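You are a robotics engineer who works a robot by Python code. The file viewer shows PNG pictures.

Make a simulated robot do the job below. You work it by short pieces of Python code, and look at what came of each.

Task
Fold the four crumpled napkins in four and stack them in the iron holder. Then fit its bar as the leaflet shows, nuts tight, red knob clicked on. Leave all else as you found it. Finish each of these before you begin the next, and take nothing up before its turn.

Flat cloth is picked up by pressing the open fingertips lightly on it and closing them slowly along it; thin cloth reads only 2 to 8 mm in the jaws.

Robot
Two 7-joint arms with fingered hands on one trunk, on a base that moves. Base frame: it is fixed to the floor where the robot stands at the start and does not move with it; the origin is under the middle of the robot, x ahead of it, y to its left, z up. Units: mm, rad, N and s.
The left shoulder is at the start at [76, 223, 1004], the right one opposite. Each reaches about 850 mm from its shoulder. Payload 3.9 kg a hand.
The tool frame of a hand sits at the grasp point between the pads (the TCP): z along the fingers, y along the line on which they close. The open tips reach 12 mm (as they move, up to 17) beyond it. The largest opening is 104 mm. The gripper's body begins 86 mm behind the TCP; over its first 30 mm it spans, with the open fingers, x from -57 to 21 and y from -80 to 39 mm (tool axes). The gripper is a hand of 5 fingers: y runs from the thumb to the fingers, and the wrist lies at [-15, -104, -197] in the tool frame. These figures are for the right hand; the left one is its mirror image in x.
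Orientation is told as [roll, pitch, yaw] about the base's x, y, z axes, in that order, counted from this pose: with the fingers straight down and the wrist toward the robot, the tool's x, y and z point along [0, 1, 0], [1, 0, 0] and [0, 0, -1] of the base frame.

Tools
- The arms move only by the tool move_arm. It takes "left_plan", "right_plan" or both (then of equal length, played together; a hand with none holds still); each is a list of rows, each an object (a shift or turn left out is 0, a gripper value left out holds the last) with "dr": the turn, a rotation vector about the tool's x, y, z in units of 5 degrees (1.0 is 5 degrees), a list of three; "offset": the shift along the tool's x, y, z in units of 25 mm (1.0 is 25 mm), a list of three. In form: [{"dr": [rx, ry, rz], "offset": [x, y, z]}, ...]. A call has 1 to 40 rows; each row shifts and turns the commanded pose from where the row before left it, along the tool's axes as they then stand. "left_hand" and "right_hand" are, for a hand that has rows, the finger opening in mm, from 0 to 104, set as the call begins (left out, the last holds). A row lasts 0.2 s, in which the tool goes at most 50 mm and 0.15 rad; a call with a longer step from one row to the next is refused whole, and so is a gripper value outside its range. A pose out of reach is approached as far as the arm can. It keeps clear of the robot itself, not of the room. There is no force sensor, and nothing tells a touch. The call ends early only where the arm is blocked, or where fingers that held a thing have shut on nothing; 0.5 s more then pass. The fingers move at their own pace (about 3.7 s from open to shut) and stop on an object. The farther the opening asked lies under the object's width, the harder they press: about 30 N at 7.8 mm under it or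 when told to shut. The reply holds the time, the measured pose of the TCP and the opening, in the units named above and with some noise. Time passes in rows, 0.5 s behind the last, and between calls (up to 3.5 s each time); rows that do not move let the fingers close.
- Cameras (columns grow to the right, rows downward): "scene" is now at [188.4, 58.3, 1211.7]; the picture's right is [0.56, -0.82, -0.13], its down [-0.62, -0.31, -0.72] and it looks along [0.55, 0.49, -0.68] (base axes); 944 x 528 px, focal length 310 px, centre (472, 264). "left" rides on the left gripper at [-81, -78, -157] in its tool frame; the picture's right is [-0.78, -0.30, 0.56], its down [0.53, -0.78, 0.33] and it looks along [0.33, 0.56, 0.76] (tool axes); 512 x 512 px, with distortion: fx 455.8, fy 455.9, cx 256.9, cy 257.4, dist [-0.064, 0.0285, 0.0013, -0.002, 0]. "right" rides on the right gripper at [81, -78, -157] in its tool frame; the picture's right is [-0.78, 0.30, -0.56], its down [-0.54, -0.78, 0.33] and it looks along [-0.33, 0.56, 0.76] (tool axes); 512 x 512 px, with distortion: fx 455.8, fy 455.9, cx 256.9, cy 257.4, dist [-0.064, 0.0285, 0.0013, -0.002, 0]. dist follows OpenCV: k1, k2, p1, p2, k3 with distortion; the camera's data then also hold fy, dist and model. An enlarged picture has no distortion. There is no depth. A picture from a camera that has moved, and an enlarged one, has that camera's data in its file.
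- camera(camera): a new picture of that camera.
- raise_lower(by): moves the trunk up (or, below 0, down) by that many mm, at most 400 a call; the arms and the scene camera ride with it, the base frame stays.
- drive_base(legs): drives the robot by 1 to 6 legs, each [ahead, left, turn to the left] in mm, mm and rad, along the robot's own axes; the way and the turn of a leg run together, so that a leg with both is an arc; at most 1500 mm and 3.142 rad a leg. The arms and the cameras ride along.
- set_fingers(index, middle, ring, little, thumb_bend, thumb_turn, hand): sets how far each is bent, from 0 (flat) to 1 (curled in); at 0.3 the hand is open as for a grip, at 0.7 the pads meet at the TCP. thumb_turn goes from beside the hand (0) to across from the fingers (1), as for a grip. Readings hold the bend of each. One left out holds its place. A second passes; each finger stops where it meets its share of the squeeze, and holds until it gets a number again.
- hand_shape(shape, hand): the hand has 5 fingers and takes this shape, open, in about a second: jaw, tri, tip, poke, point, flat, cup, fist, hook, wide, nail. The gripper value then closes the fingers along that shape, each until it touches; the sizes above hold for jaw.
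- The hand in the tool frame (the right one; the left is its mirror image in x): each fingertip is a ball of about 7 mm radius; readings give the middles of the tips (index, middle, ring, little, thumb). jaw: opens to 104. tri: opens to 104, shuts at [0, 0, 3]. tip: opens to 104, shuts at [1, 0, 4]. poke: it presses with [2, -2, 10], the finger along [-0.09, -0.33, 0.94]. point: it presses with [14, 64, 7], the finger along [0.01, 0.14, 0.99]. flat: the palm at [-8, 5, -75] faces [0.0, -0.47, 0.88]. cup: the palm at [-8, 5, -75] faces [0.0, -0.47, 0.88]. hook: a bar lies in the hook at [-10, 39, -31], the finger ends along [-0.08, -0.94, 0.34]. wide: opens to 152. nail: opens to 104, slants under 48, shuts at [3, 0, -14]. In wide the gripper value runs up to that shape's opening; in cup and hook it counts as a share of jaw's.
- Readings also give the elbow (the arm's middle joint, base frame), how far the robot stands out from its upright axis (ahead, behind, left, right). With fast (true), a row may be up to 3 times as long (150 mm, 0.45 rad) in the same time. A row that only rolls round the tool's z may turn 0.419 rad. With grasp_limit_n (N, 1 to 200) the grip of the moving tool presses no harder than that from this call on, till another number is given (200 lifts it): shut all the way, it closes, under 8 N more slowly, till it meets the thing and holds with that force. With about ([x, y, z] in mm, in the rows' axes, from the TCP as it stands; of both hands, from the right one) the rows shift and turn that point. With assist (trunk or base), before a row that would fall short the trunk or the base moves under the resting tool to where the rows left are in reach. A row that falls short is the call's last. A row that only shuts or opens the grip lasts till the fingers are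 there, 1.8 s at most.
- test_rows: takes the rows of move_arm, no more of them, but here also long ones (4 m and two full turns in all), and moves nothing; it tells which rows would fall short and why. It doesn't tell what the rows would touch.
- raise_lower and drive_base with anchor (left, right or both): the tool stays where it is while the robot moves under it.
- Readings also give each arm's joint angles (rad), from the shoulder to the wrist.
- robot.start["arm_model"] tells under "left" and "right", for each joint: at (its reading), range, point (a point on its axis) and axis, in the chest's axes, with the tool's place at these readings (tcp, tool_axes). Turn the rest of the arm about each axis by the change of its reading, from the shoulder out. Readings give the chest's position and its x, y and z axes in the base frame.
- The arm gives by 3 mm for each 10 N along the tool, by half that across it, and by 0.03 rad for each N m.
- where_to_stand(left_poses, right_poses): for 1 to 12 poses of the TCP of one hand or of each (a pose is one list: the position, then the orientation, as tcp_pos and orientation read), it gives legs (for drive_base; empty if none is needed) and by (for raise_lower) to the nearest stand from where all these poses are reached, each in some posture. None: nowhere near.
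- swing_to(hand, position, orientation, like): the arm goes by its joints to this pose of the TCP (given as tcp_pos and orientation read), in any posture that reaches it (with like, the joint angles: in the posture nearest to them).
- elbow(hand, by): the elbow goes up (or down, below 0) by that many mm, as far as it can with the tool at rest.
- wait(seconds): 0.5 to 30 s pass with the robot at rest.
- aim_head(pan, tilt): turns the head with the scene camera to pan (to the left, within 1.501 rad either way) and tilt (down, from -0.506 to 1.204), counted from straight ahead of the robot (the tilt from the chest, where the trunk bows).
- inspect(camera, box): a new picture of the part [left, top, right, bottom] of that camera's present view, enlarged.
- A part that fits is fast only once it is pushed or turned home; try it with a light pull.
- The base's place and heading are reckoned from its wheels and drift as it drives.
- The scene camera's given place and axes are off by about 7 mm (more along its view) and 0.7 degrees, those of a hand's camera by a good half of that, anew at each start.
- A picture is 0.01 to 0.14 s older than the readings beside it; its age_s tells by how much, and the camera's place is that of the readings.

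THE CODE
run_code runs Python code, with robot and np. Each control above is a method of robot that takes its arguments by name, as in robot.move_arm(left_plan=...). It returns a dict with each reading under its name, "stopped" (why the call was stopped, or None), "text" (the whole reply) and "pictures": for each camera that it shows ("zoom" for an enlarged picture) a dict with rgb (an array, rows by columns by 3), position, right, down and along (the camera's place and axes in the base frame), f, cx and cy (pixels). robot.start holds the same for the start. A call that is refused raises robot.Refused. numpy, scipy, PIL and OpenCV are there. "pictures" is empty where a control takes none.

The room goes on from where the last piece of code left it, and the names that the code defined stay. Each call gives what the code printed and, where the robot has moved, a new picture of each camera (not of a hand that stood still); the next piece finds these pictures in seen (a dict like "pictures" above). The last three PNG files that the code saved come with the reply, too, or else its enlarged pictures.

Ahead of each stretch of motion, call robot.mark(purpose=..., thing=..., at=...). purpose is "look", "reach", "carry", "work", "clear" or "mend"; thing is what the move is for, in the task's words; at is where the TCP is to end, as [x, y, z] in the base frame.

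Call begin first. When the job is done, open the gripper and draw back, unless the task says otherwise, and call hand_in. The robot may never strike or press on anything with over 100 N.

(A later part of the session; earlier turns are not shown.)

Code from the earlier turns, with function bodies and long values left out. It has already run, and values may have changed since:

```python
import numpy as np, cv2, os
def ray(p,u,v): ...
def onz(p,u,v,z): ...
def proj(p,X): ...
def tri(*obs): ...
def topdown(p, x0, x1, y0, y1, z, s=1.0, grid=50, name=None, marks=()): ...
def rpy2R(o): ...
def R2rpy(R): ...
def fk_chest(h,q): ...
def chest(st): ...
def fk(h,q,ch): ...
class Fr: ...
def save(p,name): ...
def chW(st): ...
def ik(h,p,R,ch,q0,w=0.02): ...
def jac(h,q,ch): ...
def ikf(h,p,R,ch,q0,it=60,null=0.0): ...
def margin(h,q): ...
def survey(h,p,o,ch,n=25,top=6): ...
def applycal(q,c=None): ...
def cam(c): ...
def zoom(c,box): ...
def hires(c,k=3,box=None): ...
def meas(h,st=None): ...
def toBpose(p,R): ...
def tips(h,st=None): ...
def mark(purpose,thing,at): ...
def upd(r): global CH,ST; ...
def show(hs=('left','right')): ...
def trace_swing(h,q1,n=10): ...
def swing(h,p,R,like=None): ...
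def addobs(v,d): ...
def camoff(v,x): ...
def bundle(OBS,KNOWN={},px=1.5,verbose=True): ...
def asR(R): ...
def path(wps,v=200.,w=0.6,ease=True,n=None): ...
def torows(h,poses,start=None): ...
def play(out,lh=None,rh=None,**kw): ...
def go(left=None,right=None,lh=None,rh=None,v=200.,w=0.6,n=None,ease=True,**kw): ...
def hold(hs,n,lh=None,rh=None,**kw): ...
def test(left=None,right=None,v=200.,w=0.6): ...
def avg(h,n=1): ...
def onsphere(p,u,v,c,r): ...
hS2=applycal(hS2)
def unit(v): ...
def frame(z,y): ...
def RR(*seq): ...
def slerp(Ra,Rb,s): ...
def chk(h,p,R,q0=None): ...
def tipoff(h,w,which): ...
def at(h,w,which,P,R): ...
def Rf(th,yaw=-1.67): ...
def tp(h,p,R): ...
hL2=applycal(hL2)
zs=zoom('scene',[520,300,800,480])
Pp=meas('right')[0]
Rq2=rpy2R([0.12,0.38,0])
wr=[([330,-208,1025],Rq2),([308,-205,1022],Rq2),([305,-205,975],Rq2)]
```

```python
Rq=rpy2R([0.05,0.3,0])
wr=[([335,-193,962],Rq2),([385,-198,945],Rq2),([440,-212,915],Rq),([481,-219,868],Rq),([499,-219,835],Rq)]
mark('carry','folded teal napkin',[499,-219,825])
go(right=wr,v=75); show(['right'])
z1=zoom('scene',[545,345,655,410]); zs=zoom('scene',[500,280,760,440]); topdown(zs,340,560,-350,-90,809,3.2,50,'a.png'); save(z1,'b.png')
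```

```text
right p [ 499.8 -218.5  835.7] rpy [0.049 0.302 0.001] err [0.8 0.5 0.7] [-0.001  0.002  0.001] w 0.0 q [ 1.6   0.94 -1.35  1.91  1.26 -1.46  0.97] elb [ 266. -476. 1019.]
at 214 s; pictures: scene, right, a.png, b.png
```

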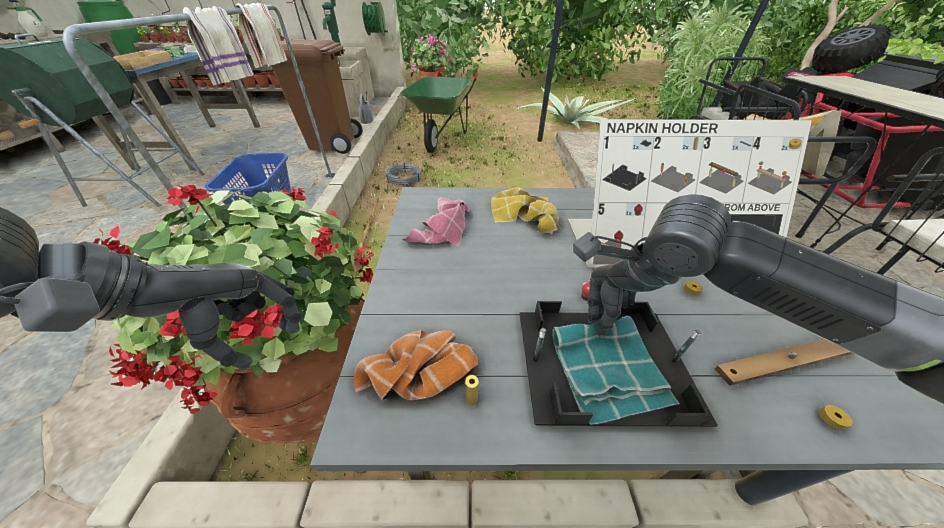

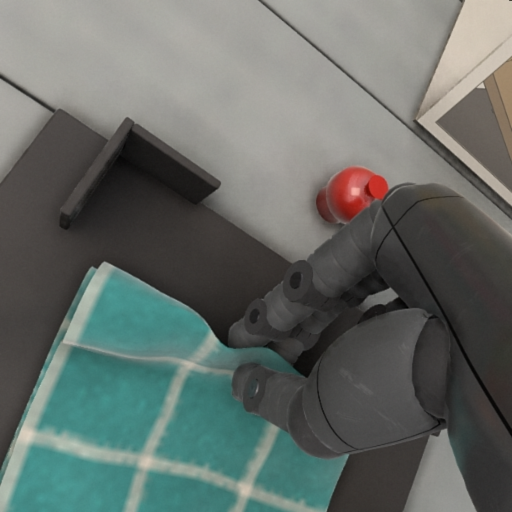

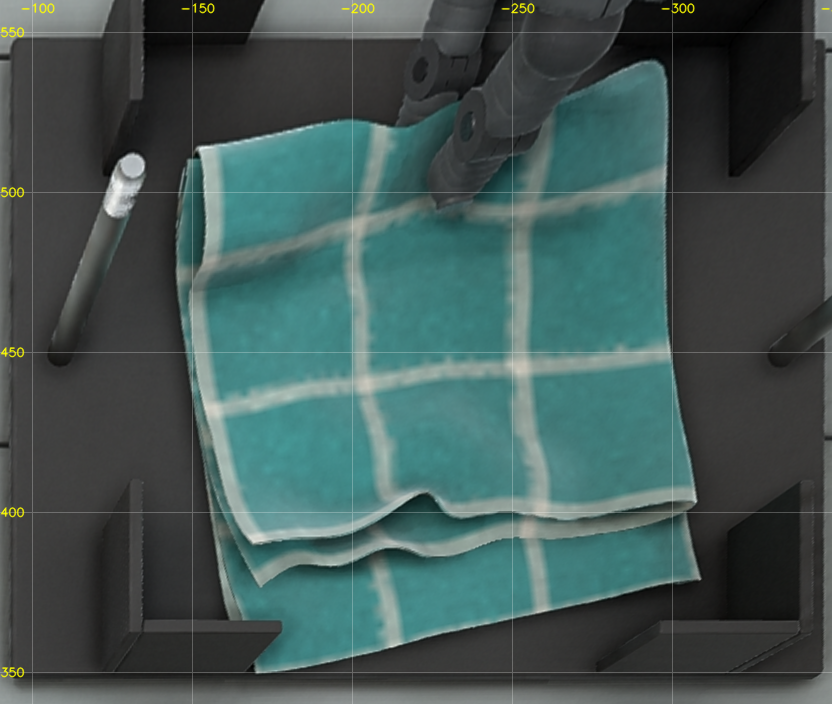

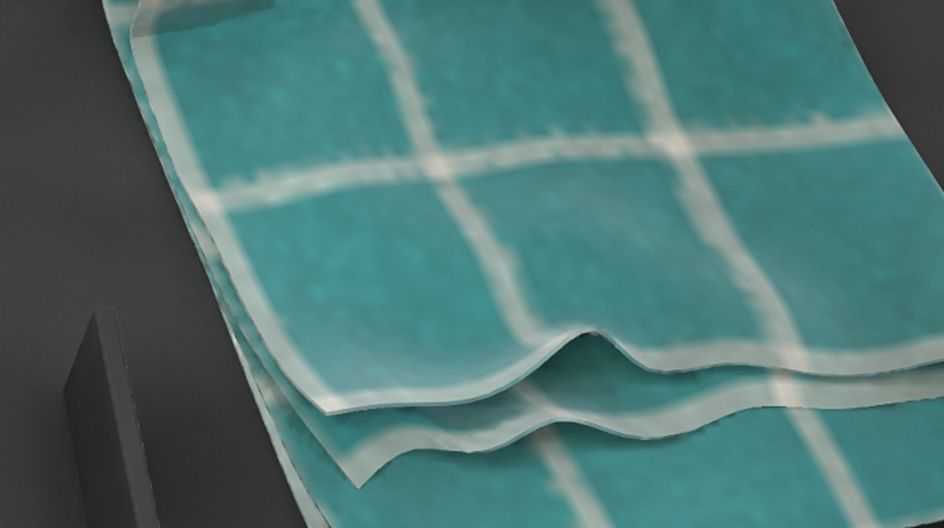

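```python
Rz=rpy2R([0.03,-0.02,-0.1])
go(right=[([516,-217,833],rpy2R([0.05,0.2,-0.1])),([514,-217,817],Rz)],v=35,w=.4)
show(['right']); print(tips('right')[[0,1,4]])
z0=zoom('scene',[500,280,760,440])
mark('work','folded teal napkin (spread flat)',[505,-217,817])
go(right=[([503,-216,817],Rz)],rh=44,n=9,ease=False)
show(['right']); print(tips('right')[[0,1,4]])
zs=zoom('scene',[500,280,760,440])
```

```text
right p [ 515.2 -215.6  821.9] rpy [ 0.028 -0.021 -0.096] err [1.2 1.4 4.9] [-0.002 -0.001  0.004] w 0.0 q [ 1.51  1.   -1.39  2.11  0.84 -1.36  1.25] elb [ 250. -487. 1004.]
[[ 518.468 -206.277  818.417]
 [ 514.296 -224.657  817.943]
 [ 501.73  -214.217  818.217]]
right p [ 504.  -215.2  821.7] rpy [ 0.03  -0.014 -0.096] err [1.  0.8 4.7] [0.001 0.006 0.004] w 44.3 q [ 1.51  1.01 -1.39  2.15  0.84 -1.38  1.27] elb [ 245. -490. 1004.]
[[ 533.271 -209.845  818.542]
 [ 531.398 -227.329  817.712]
 [ 473.203 -211.817  818.277]]
at 218 s; pictures: scene, right, 330_zoom.png, 332_zoom.png
```

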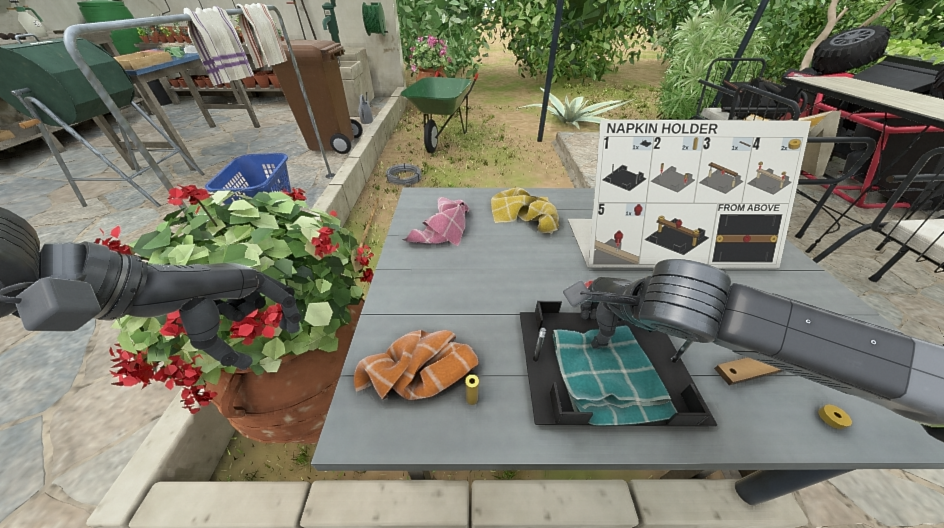

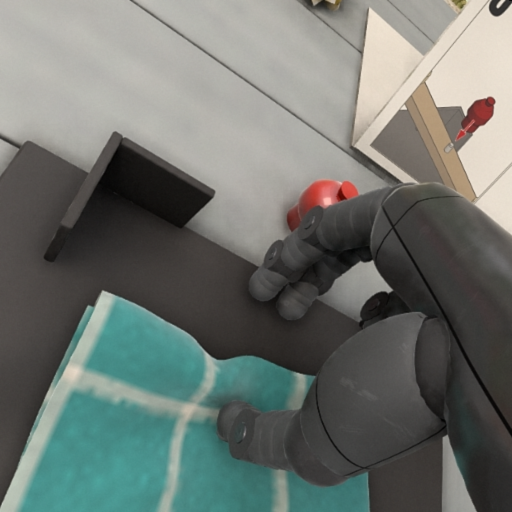

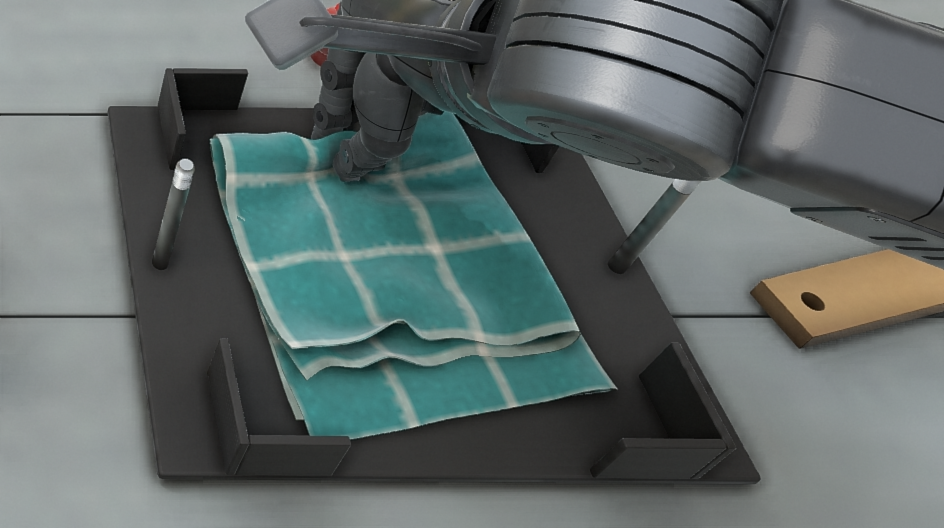

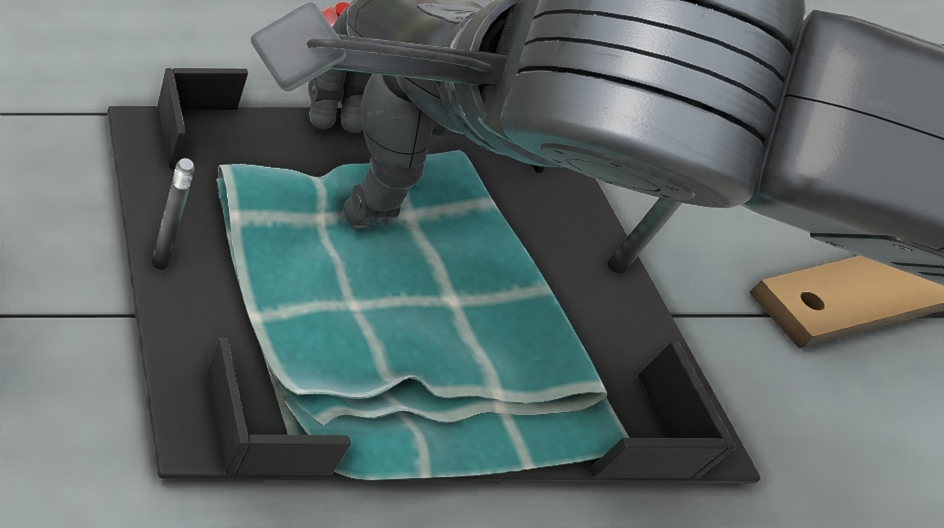

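```python
zr=cam('right'); kn=tri((hS2,817,470),(zr,347,190)); print('knob top',kn)
t0=tips('right')[4]; t0[2]=815.0
Rt=rpy2R([0.03,-0.2,-0.1])
mark('work','folded teal napkin (centre it)',t0+[26,0,0])
go(right=[at('right',44,'t',t0,Rt),at('right',44,'t',t0+[27,-1,0],Rt)],v=25,w=.3)
print(tips('right')[[0,1,4]])
go(right=[at('right',44,'t',t0+[27,-1,25],Rt),([440,-290,930],rpy2R([0.25,0.1,0.5]))],v=[50,110])
show(['right'])
zs=zoom('scene',[520,300,740,430]); zr=cam('right'); topdown(zs,340,560,-350,-90,811,3.2,50,'a.png'); save(zs,'b.png')
```

```text
knob top (array([ 592.464, -231.629,  843.088]), [0.1, 0.1])
[[ 558.649 -209.747  829.392]
 [ 556.853 -227.24   828.576]
 [ 500.922 -210.419  818.982]]
right p [ 440.7 -289.5  931.4] rpy [0.248 0.099 0.504] err [0.7 0.5 1.4] [-0.001 -0.002  0.004] w 44.3 q [ 1.65  1.36 -1.18  1.97  1.81 -1.28  0.21] elb [ 148. -538. 1044.]
at 222 s; pictures: scene, right, a.png, b.png
```

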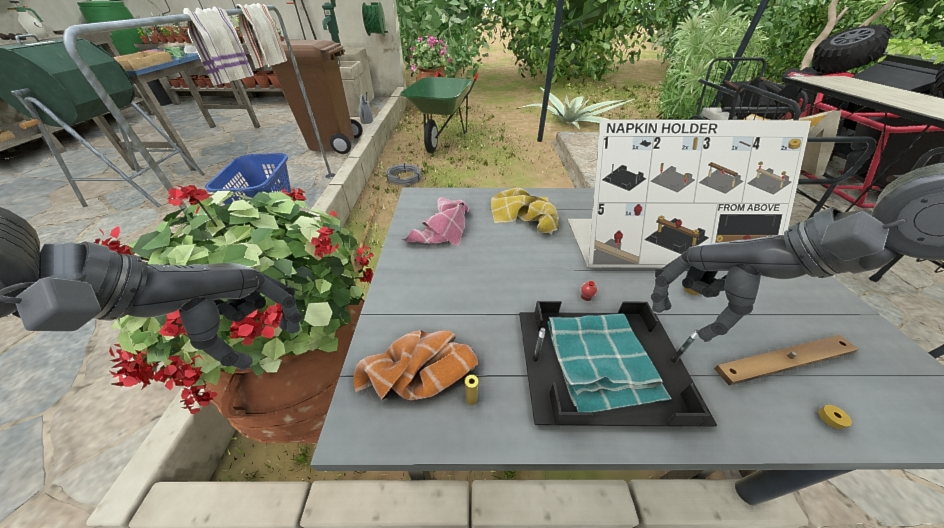

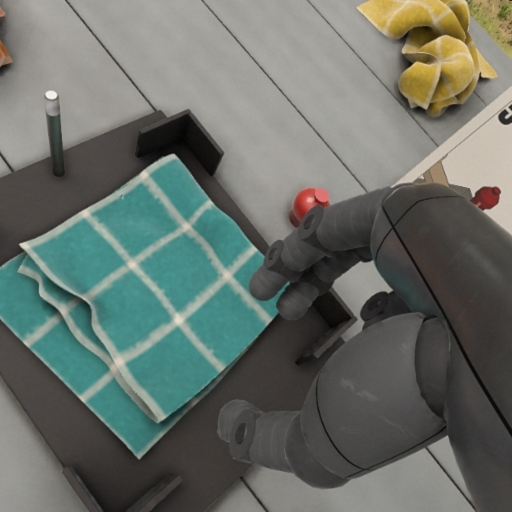

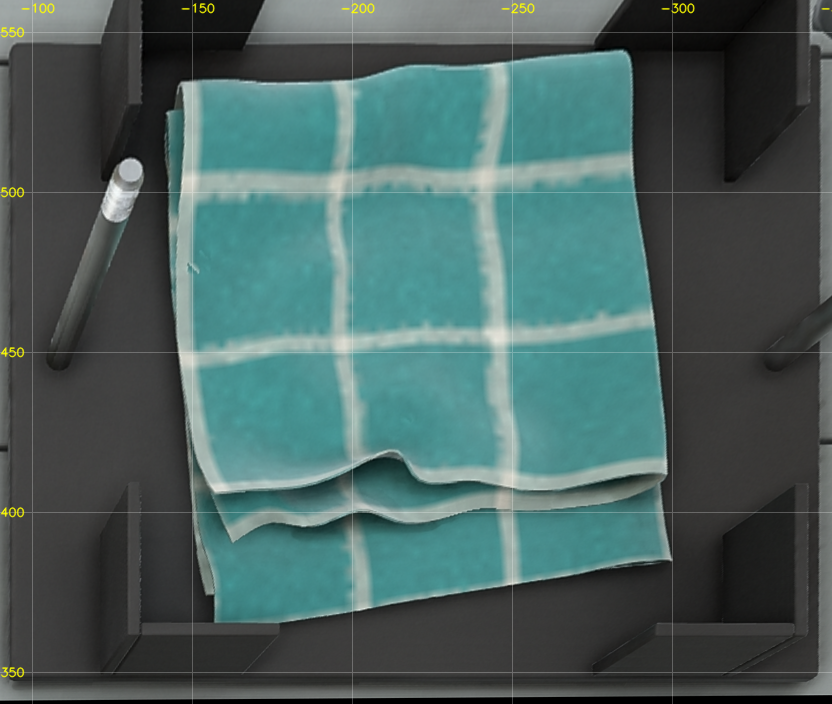

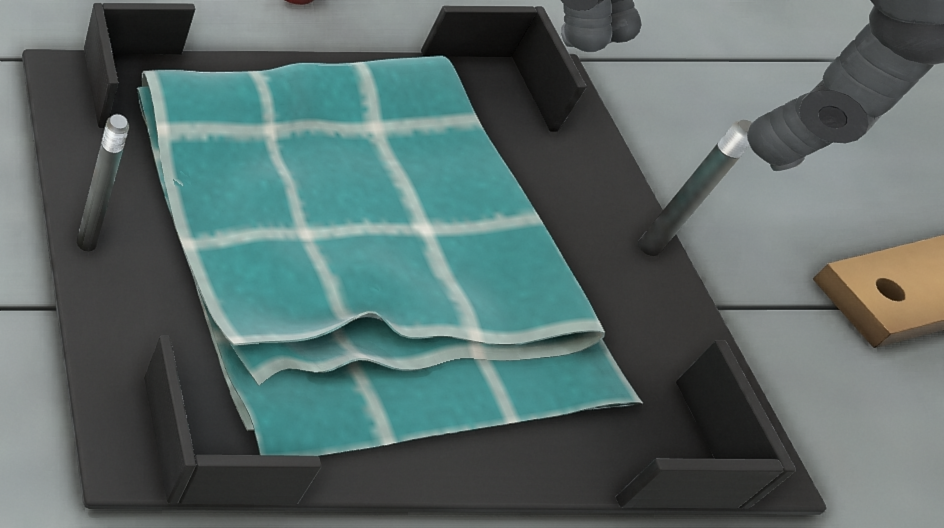

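```python
z2=zoom('right',[0,225,250,475])
for nm,a,b in [('L4 left',(235,345),(20,245)),('L3 left',(259,384),(18,272)),('top right',(604,334),(158,422)),('low right',(642,404),(140,458)),('ridge4',(372,314),(88,300)),('foldL',(143,71),(174,154)),('X',(306,232),(135,267)),('X2',(427,229),(179,319))]:
    X,e=tri((zs,*a),(zr,*b)); print(nm,X.round(1),e)
```

```text
L4 left [ 399.  -153.   824.4] [0.3, 0.3]
L3 left [ 390.4 -162.7  811.5] [0.0, 0.0]
top right [ 404.9 -290.5  822.4] [0.0, 0.0]
low right [ 385.9 -301.3  808.2] [0.4, 0.4]
ridge4 [ 412.  -206.1  824.7] [1.2, 1.2]
foldL [ 525.4 -143.   822.3] [0.2, 0.2]
X [ 454.3 -198.6  808.5] [0.4, 0.4]
X2 [ 455.6 -246.5  811. ] [0.6, 0.6]
at 222 s; pictures: 340_zoom.png
```

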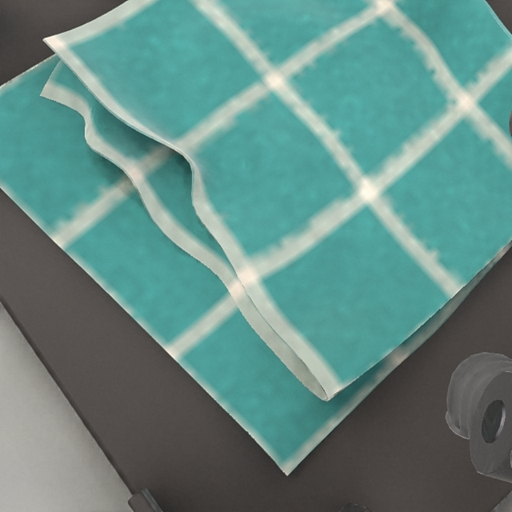

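```python
zl=zoom('left',[330,150,490,310]); zo=zoom('scene',[340,335,440,405]); save(zl,'a.png'); save(zo,'b.png')
```

```text
at 222 s; pictures: a.png, b.png
```

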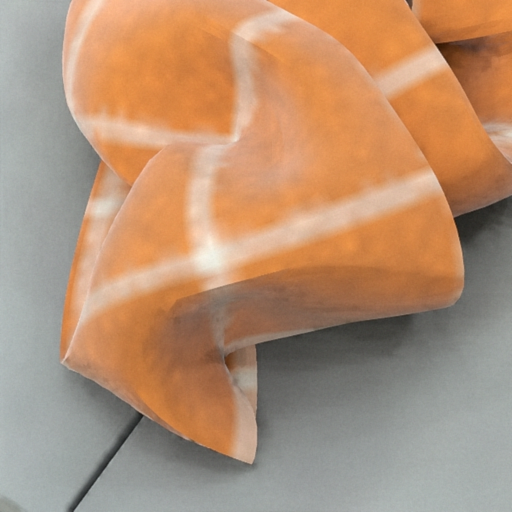

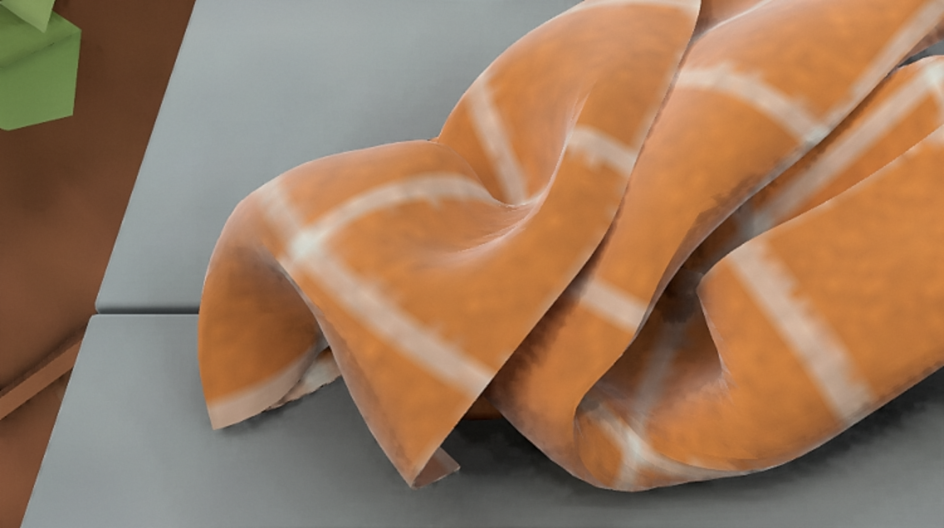

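```python
for nm,a,b in [('C1',(252,463),(213,429)),('X',(208,260),(302,245)),('pleat',(228,365),(330,345)),('C2',(458,303),(412,487)),('dimple',(236,138),(520,205)),('edgeS',(437,180),(487,385))]:
    X,e=tri((zl,*a),(zo,*b)); print(nm,X.round(1),e)
print('S1',tri((zl,63,362),(hL2,797,878)), onz(zl,63,362,803))
print('mid left edge',onz(zl,150,420,803), 'stripe mid',tri((zl,130,287),(zo,270,195)))
topdown(zl,350,480,80,220,820,6,10,'a.png');
```

```text
C1 [396.1 168.7 804.7] [0.6, 0.6]
X [414.9 147.3 843. ] [1.0, 1.0]
pleat [414.9 150.9 801.4] [0.1, 0.1]
C2 [378.  122.4 818.6] [0.3, 0.3]
dimple [435.1 111.6 823.9] [0.9, 0.9]
edgeS [390.7 107.9 834.5] [0.6, 0.6]
S1 (array([441.832, 172.012, 812.285]), [0.2, 0.2]) [446.354 169.808 803.   ]
mid left edge [421.061 171.22  803.   ] stripe mid (array([427.55 , 158.086, 838.602]), [0.3, 0.3])
at 222 s; pictures: a.png
```

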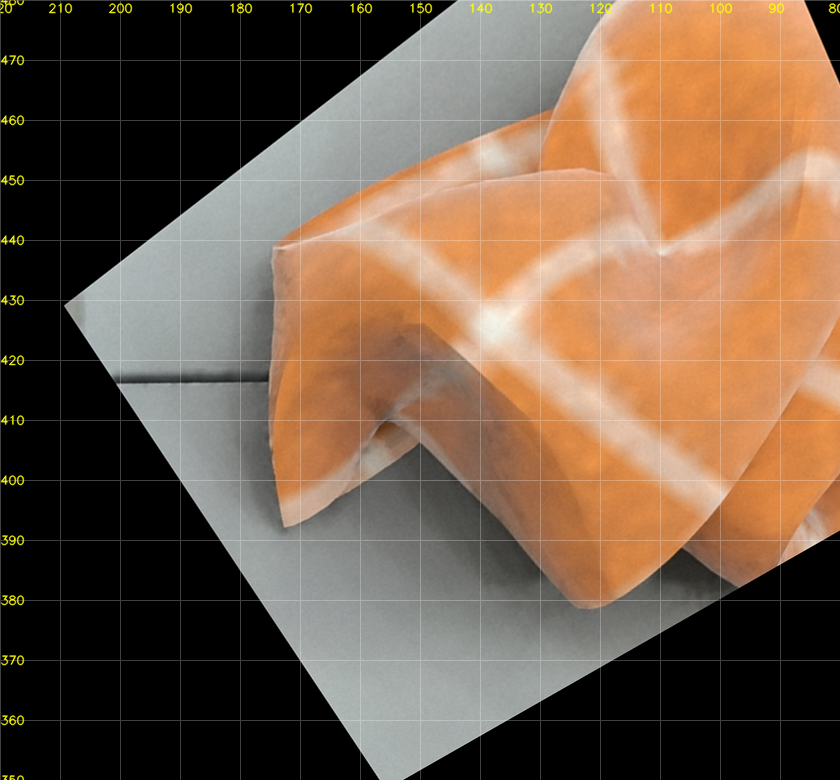

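```python
Rg=RR('z',-1.45,'y',-.15,'x',-.52)
wl=[at('left',46,'i',[402,168,860],Rg),at('left',46,'i',[403,166,822],Rg)]
for p,R in wl: chk('left',p,R)
test(left=wl)
wr=[([440,-235,1010],rpy2R([0.7,0,0.3]))]*2
mark('reach','orange napkin corner',wl[-1][0])
go(left=wl,right=[([440,-250,990],rpy2R([0.6,0,0.35])),([440,-225,1020],rpy2R([0.7,0,0.3]))],lh=46,v=[130,60])
show(); print(tips('left')[[0,1,4]])
zo=zoom('scene',[300,330,440,420])
```

```text
left [406. 197. 849.] [ 0.36  1.01 -0.1   2.03  2.04 -1.13 -1.04] e 0.0 0.000 m 0.49 elb [112. 499. 878.] wr [379. 385. 966.]
left [407. 195. 811.] [ 0.31  0.98 -0.14  1.99  2.01 -1.11 -1.13] e 0.0 0.000 m 0.53 elb [104. 492. 865.] wr [380. 383. 928.]
11 rows: every row is in reach
left fingertips at the last pose, as now bent (base frame): [[423.0, 944.0, 822.0], [440.0, 951.0, 823.0], [431.0, 1013.0, 857.0], [440.0, 1021.0, 862.0], [415.0, 997.0, 792.0]]
left p [407.4 195.6 810.6] rpy [ 0.08  -0.536 -1.433] err [ 0.   0.8 -0.1] [-0.002 -0.    -0.001] w 46.1 q [ 0.8   1.34 -0.89  2.    2.46 -0.76 -1.45] elb [124. 539. 978.]
right p [ 440.8 -224.7 1020.9] rpy [0.698 0.    0.298] err [0.8 0.3 0.9] [-0.002 -0.001 -0.002] w 44.3 q [ 1.74  1.37 -1.16  1.98  2.06 -1.08  0.56] elb [ 143. -539. 1051.]
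[[402.826 167.079 821.89 ]
 [420.626 170.418 822.364]
 [404.578 220.448 792.994]]
at 226 s; pictures: scene, right, left, 345_zoom.png
```

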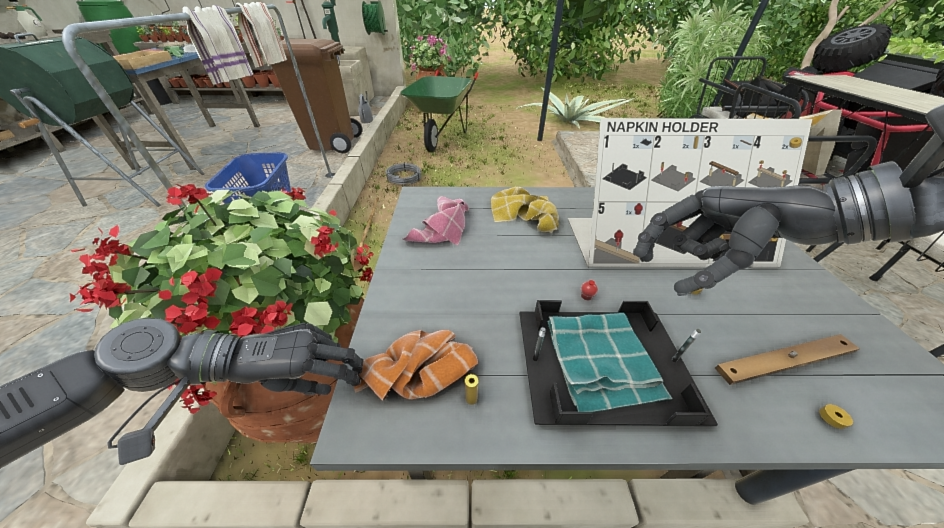

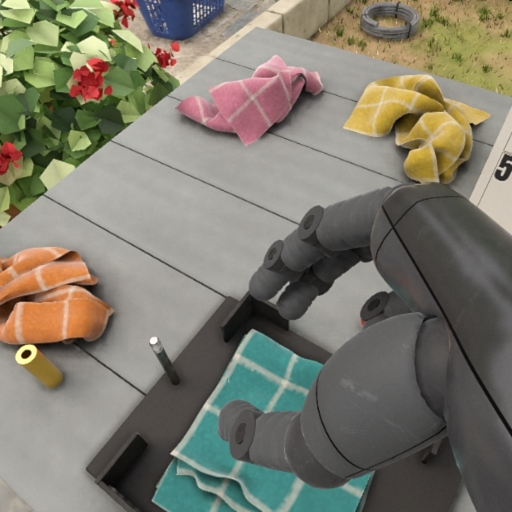

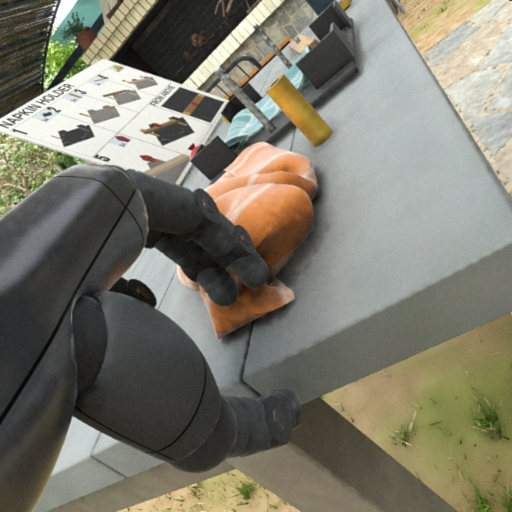

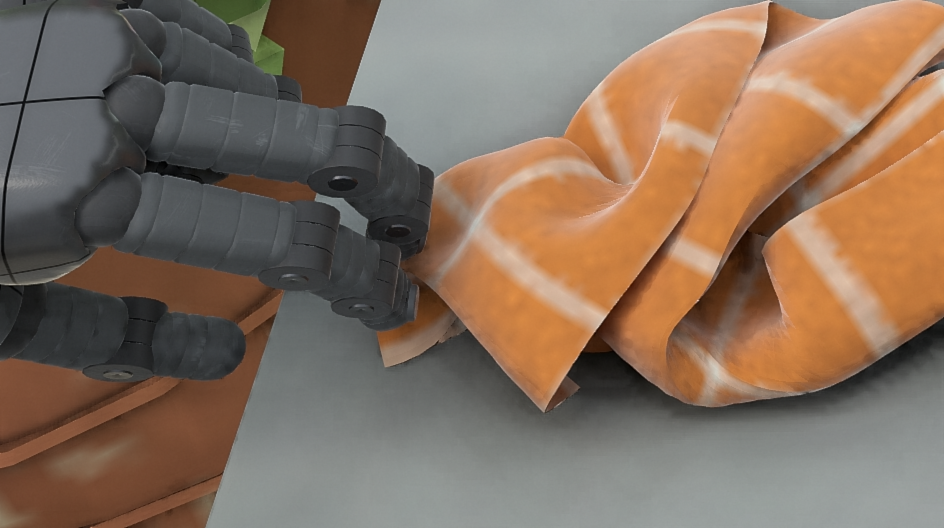

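```python
go(left=[at('left',46,'i',[403,163,805],Rg)],v=30)
show(['left']); print(tips('left')[[0,1,4]])
mark('work','orange napkin corner (draw it to the edge)',at('left',46,'i',[386,193,805],Rg)[0])
go(left=[at('left',46,'i',[386,193,805],Rg)],v=25)
show(['left']); print(tips('left')[[0,1,4]])
zo=zoom('scene',[300,330,440,420]); zl=zoom('left',[150,170,410,430])
```

```text
left p [407.3 192.5 795.5] rpy [ 0.082 -0.539 -1.433] err [-0.2  0.6  1.8] [-0.005 -0.002 -0.   ] w 46.4 q [ 0.77  1.32 -0.9   1.98  2.45 -0.75 -1.48] elb [126. 536. 970.]
[[402.313 163.728 806.71 ]
 [420.773 165.866 808.155]
 [404.423 217.276 777.82 ]]
left p [390.4 221.8 795.8] rpy [ 0.082 -0.541 -1.433] err [-0.  -0.   2.1] [-0.007 -0.003 -0.   ] w 46.4 q [ 0.68  1.42 -0.86  1.98  2.59 -0.78 -1.63] elb [103. 546. 994.]
[[385.441 193.088 807.066]
 [402.275 195.403 808.005]
 [387.559 246.578 778.07 ]]
at 229 s; pictures: scene, left, 349_zoom.png, 350_zoom.png
```

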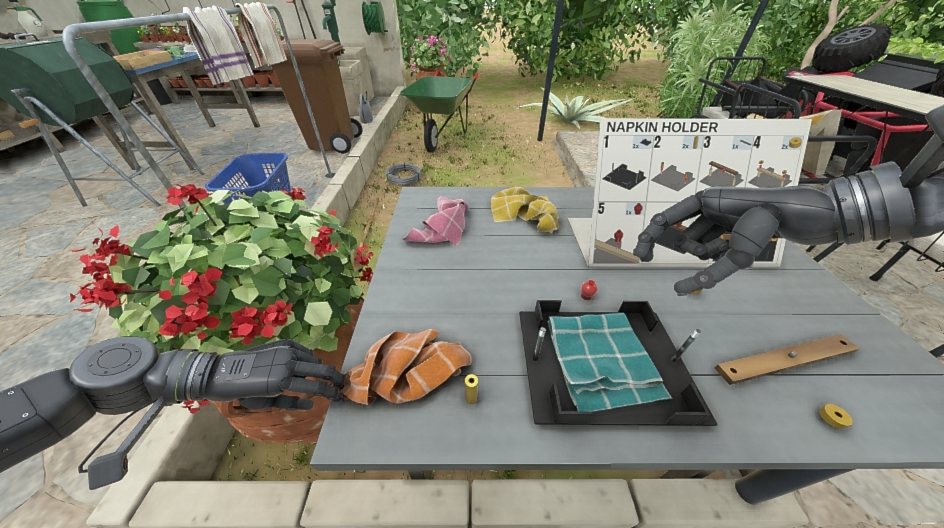

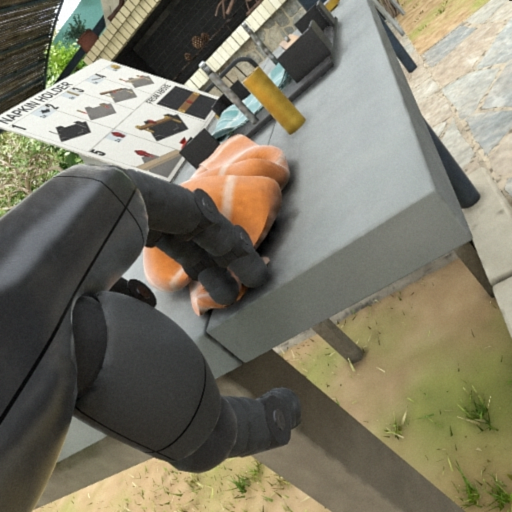

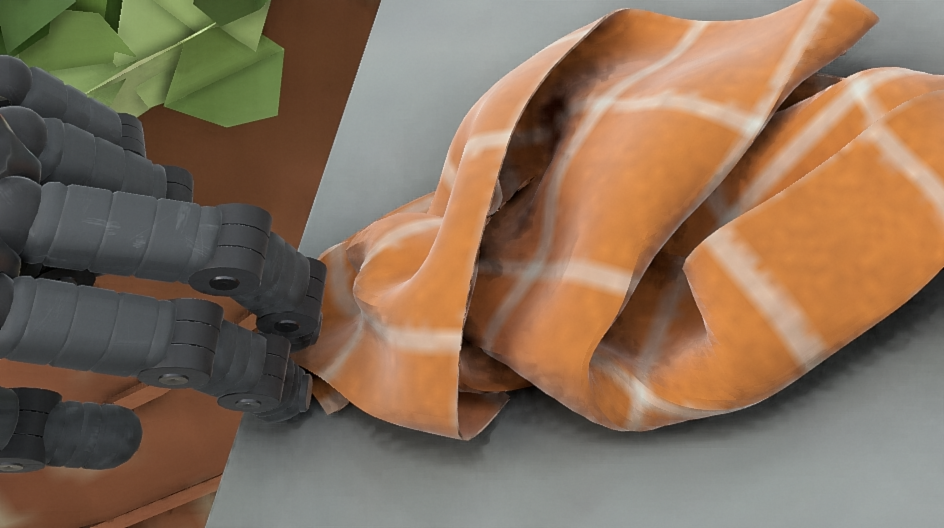

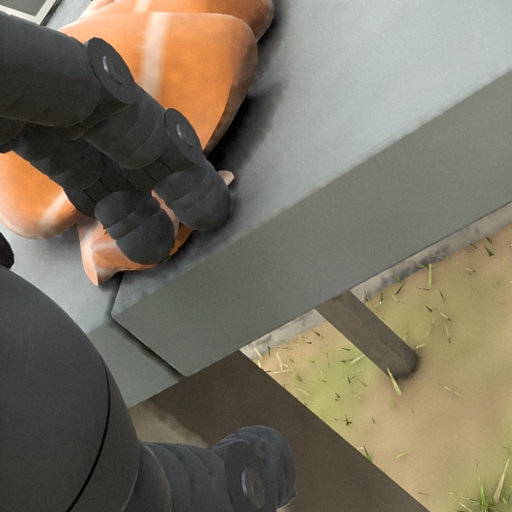

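```python
go(left=[at('left',46,'i',[386,195,825],Rg),at('left',46,'i',[386,225,850],Rg)],v=60)
zo=zoom('scene',[315,345,405,415]); zl=zoom('left',[170,250,390,470])
```

```text
at 231 s; pictures: scene, left, 353_zoom.png, 354_zoom.png
```

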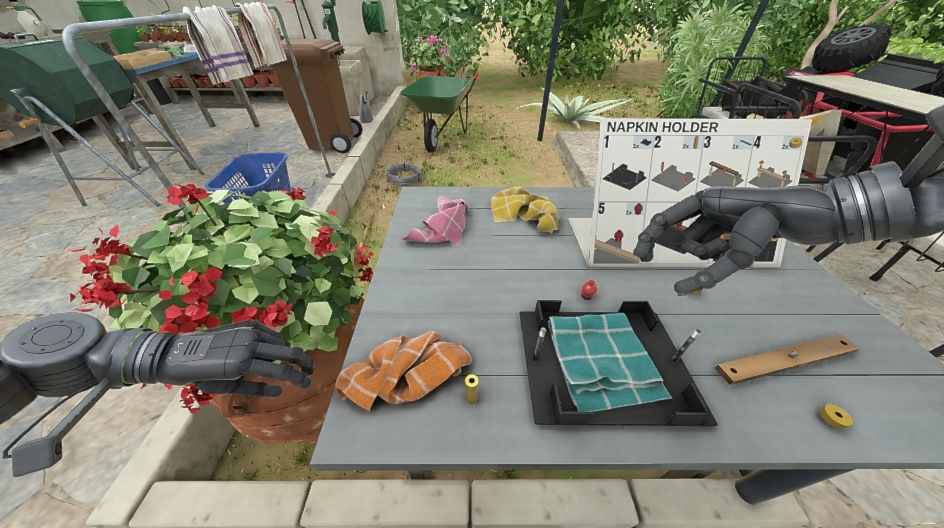

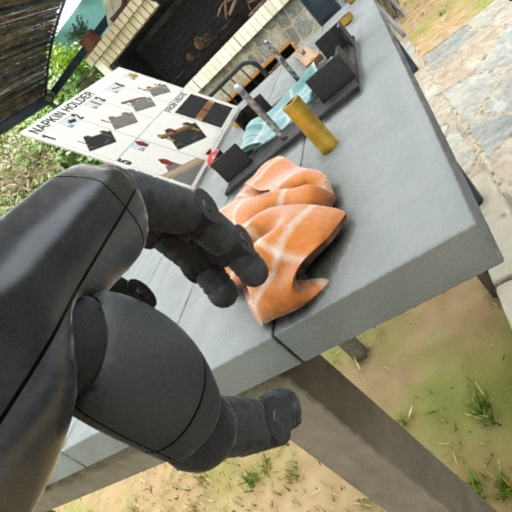

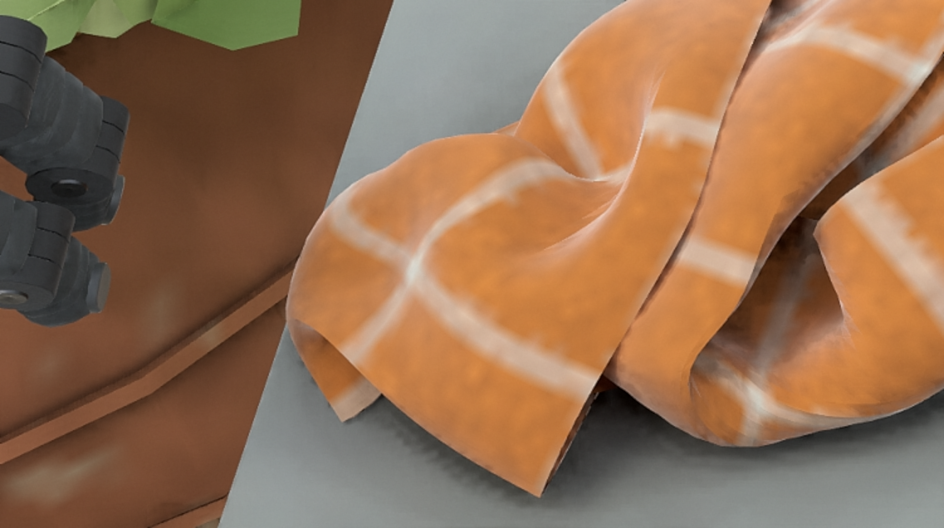

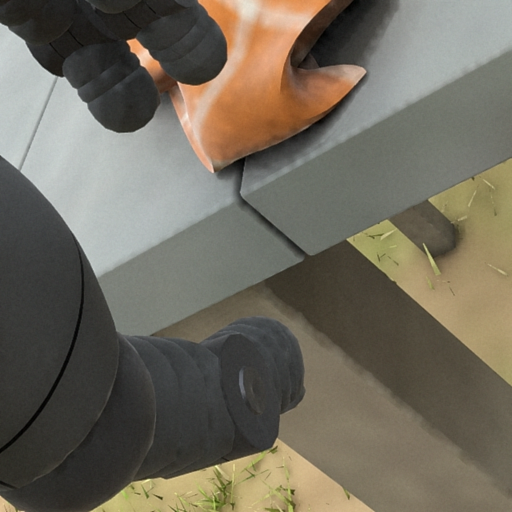

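```python
print(tri((zo,342,422),(zl,366,70)),tri((zo,335,215),(zl,215,171)), tri((zo,412,272),(zl,238,5)))
Rg=RR('z',-1.5,'y',-.22,'x',-.52)
go(left=[at('left',46,'i',[410,175,852],Rg),at('left',46,'i',[411,160,835],Rg),at('left',46,'i',[411,160,805],Rg)],v=[70,50,40])
print(tips('left')[[0,1,4]])
go(left=[at('left',46,'i',[411,195,805],Rg)],v=25)
z0=zoom('scene',[300,340,400,410])
go(left=[at('left',46,'i',[411,196,828],Rg),at('left',46,'i',[405,232,850],Rg)],v=60)
show(['left']); print(tips('left')[[0,1,4]])
zo=zoom('scene',[305,345,395,415]); zl=zoom('left',[170,230,390,450])
```

```text
(array([382.832, 184.554, 802.268]), [0.9, 0.9]) (array([424.93 , 198.358, 806.937]), [2.1, 2.1]) (array([401.87 , 170.104, 828.421]), [2.4, 2.4])
[[411.12  158.092 808.851]
 [427.609 162.966 812.906]
 [415.255 213.354 780.032]]
left p [410.3 260.5 839.6] rpy [ 0.181 -0.536 -1.496] err [-0.2 -0.4  0.2] [-0.002 -0.001 -0.005] w 46.4 q [ 0.71  1.48 -0.76  1.92  2.66 -0.91 -1.68] elb [  95.  549. 1015.]
[[405.669 231.286 850.415]
 [421.664 234.889 854.453]
 [409.284 285.579 822.056]]
at 238 s; pictures: scene, left, 358_zoom.png, 360_zoom.png, 361_zoom.png
```

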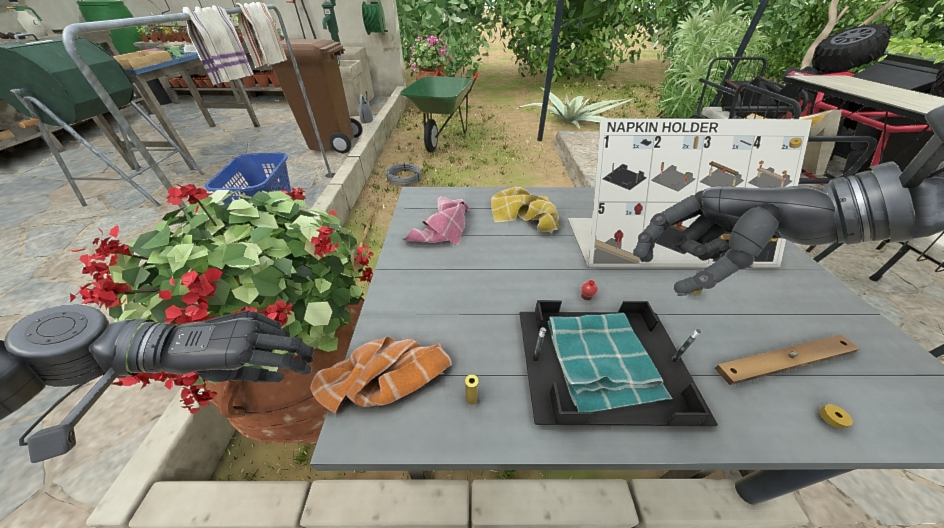

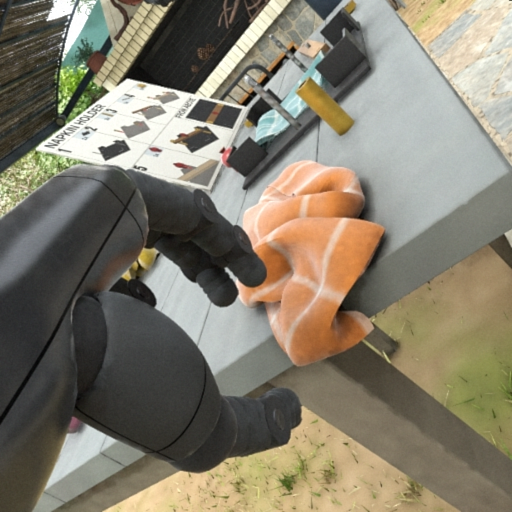

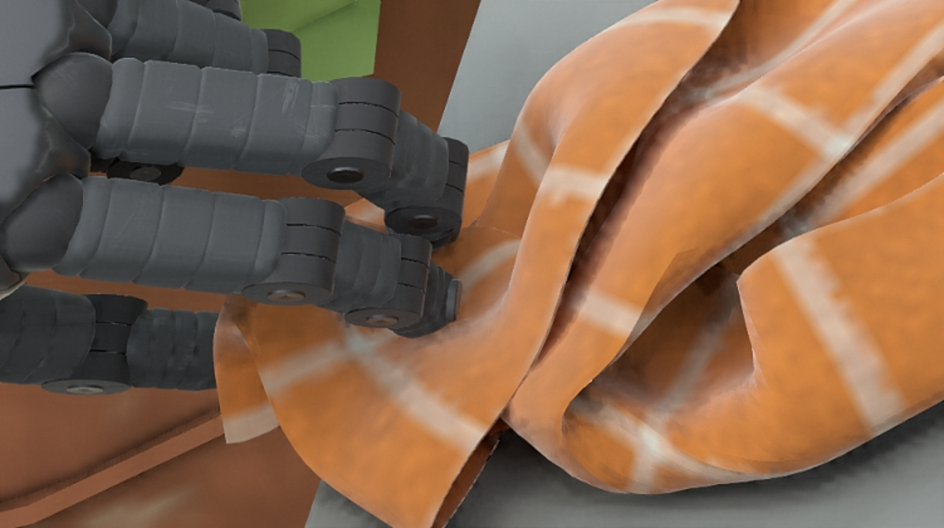

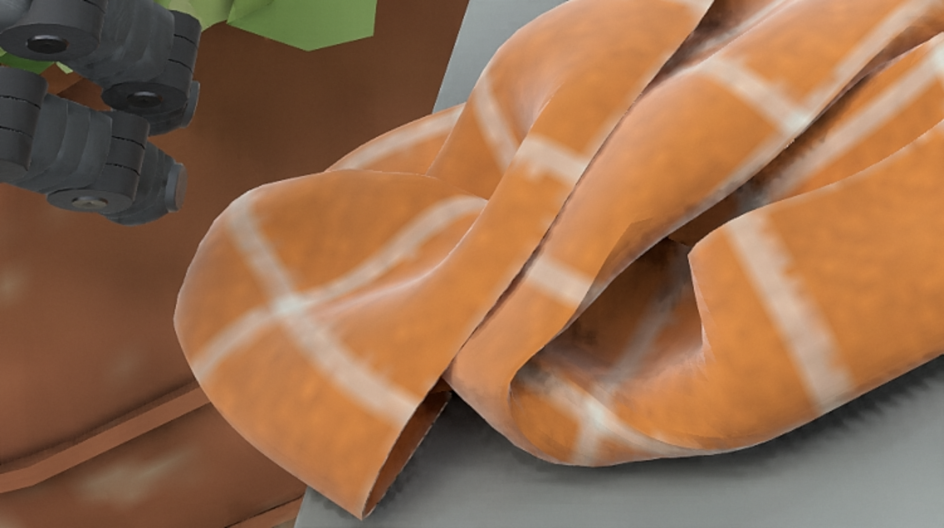

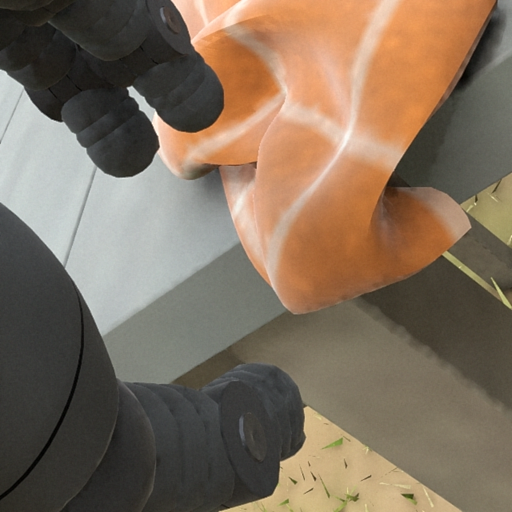

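```python
X,e=tri((zl,347,143),(zo,288,305)); print('X',X,e)
print('stripe@fold',tri((zl,398,160),(zo,198,365)))
print('S1?',tri((zl,275,262),(zo,243,197)))
print(zl['position'])
for uv in [(295,313),(470,228),(435,190),(385,285),(378,215)]:
    o,d=ray(zl,*uv); print(uv,[(o+d*(y-o[1])/d[1]).round() for y in (208,216,224,232,240)])
z2=zoom('right',[0,200,100,300]); save(z2,'a.png')
```

```text
X [401.625 213.6   812.095] [0.9, 0.9]
stripe@fold (array([389.263, 227.251, 810.454]), [0.1, 0.1])
S1? (array([425.863, 232.493, 809.213]), [0.5, 0.5])
[291.745 390.273 918.91 ]
(295, 313) [array([457., 208., 775.]), array([450., 216., 782.]), array([443., 224., 788.]), array([436., 232., 794.]), array([428., 240., 801.])]
(470, 228) [array([403., 208., 771.]), array([398., 216., 777.]), array([393., 224., 784.]), array([388., 232., 790.]), array([383., 240., 797.])]
(435, 190) [array([401., 208., 785.]), array([396., 216., 791.]), array([391., 224., 797.]), array([386., 232., 803.]), array([382., 240., 809.])]
(385, 285) [array([432., 208., 769.]), array([426., 216., 775.]), array([420., 224., 782.]), array([413., 232., 788.]), array([407., 240., 795.])]
(378, 215) [array([416., 208., 788.]), array([411., 216., 794.]), array([405., 224., 799.]), array([400., 232., 805.]), array([394., 240., 811.])]
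at 238 s; pictures: a.png
```

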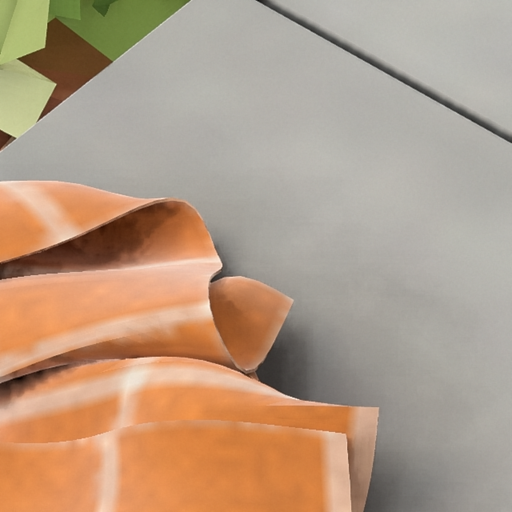

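```python
Rg=RR('z',-1.45,'y',-.1,'x',-.85)
wl=[at('left',60,'t',[408,270,785],Rg),at('left',60,'t',[408,238,764],Rg),at('left',60,'t',[408,214,765],Rg)]
for p,R in wl: chk('left',p,R)
test(left=wl)
mark('reach','orange napkin corner',at('left',0,'t',[408,243,797],Rg)[0])
go(left=wl,lh=60,v=[70,50,35],w=.4)
show(['left']); print(tips('left')[[0,1,4]])
zl=zoom('left',[150,230,410,490])
```

```text
left [412. 248. 816.] [ 0.25  0.73  0.14  1.68  2.21 -1.47 -1.28] e 0.0 0.000 m 0.54 elb [ 99. 443. 805.] wr [395. 465. 866.]
left [412. 216. 795.] [ 0.24  0.69  0.07  1.71  2.16 -1.4  -1.31] e 0.0 0.000 m 0.61 elb [ 96. 431. 795.] wr [395. 433. 845.]
left [412. 192. 796.] [ 0.24  0.67  0.03  1.76  2.13 -1.34 -1.29] e 0.0 0.000 m 0.67 elb [ 97. 427. 791.] wr [395. 409. 846.]
6 rows: every row is in reach
left fingertips at the last pose, as now bent (base frame): [[428.0, 947.0, 816.0], [444.0, 953.0, 816.0], [437.0, 1023.0, 827.0], [446.0, 1032.0, 830.0], [421.0, 987.0, 770.0]]
left p [411.4 191.4 795.7] rpy [-0.038 -0.855 -1.386] err [-0.8 -0.5 -0.1] [-0.001 -0.     0.001] w 58.0 q [ 0.37  1.07 -0.45  1.77  2.6  -1.02 -1.62] elb [109. 508. 887.]
[[408.072 162.925 821.865]
 [425.637 167.178 822.164]
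 [406.701 213.91  764.551]]
at 241 s; pictures: scene, left, 366_zoom.png
```

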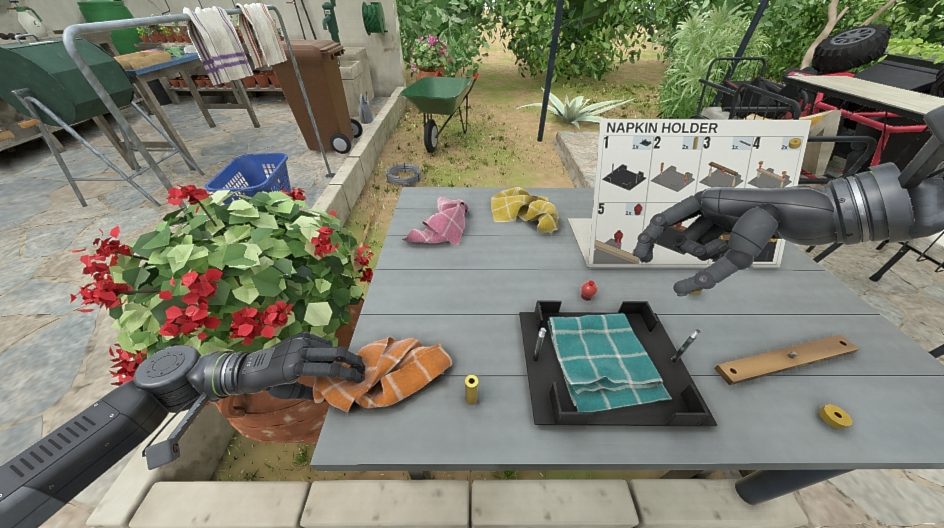

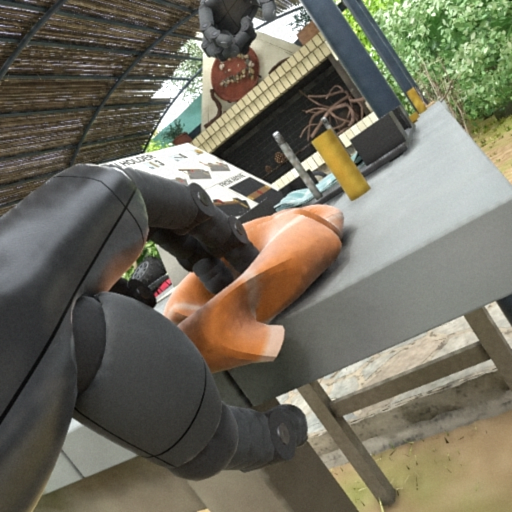

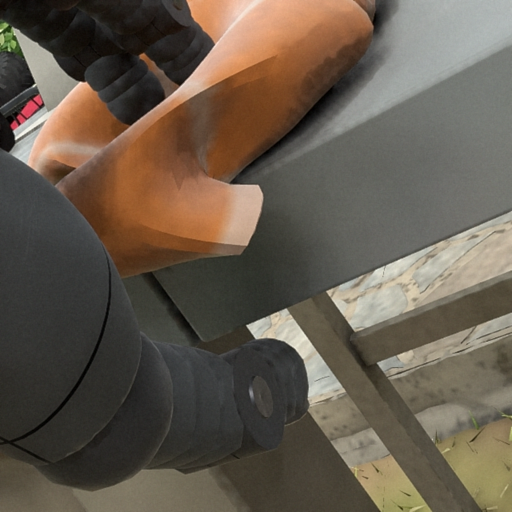

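```python
for uv in [(243,253),(262,186),(130,277),(185,260)]:
    o,d=ray(zl,*uv); print(uv,[(o+d*(y-o[1])/d[1]).round() for y in (208,216,224,232,240)])
zo=zoom('scene',[290,345,380,415])
```

```text
(243, 253) [array([399., 208., 790.]), array([394., 216., 793.]), array([388., 224., 796.]), array([383., 232., 799.]), array([377., 240., 802.])]
(262, 186) [array([387., 208., 800.]), array([382., 216., 803.]), array([378., 224., 805.]), array([373., 232., 807.]), array([368., 240., 810.])]
(130, 277) [array([425., 208., 796.]), array([419., 216., 798.]), array([412., 224., 801.]), array([405., 232., 804.]), array([398., 240., 806.])]
(185, 260) [array([411., 208., 794.]), array([405., 216., 797.]), array([399., 224., 799.]), array([393., 232., 802.]), array([387., 240., 805.])]
at 241 s; pictures: 368_zoom.png
```

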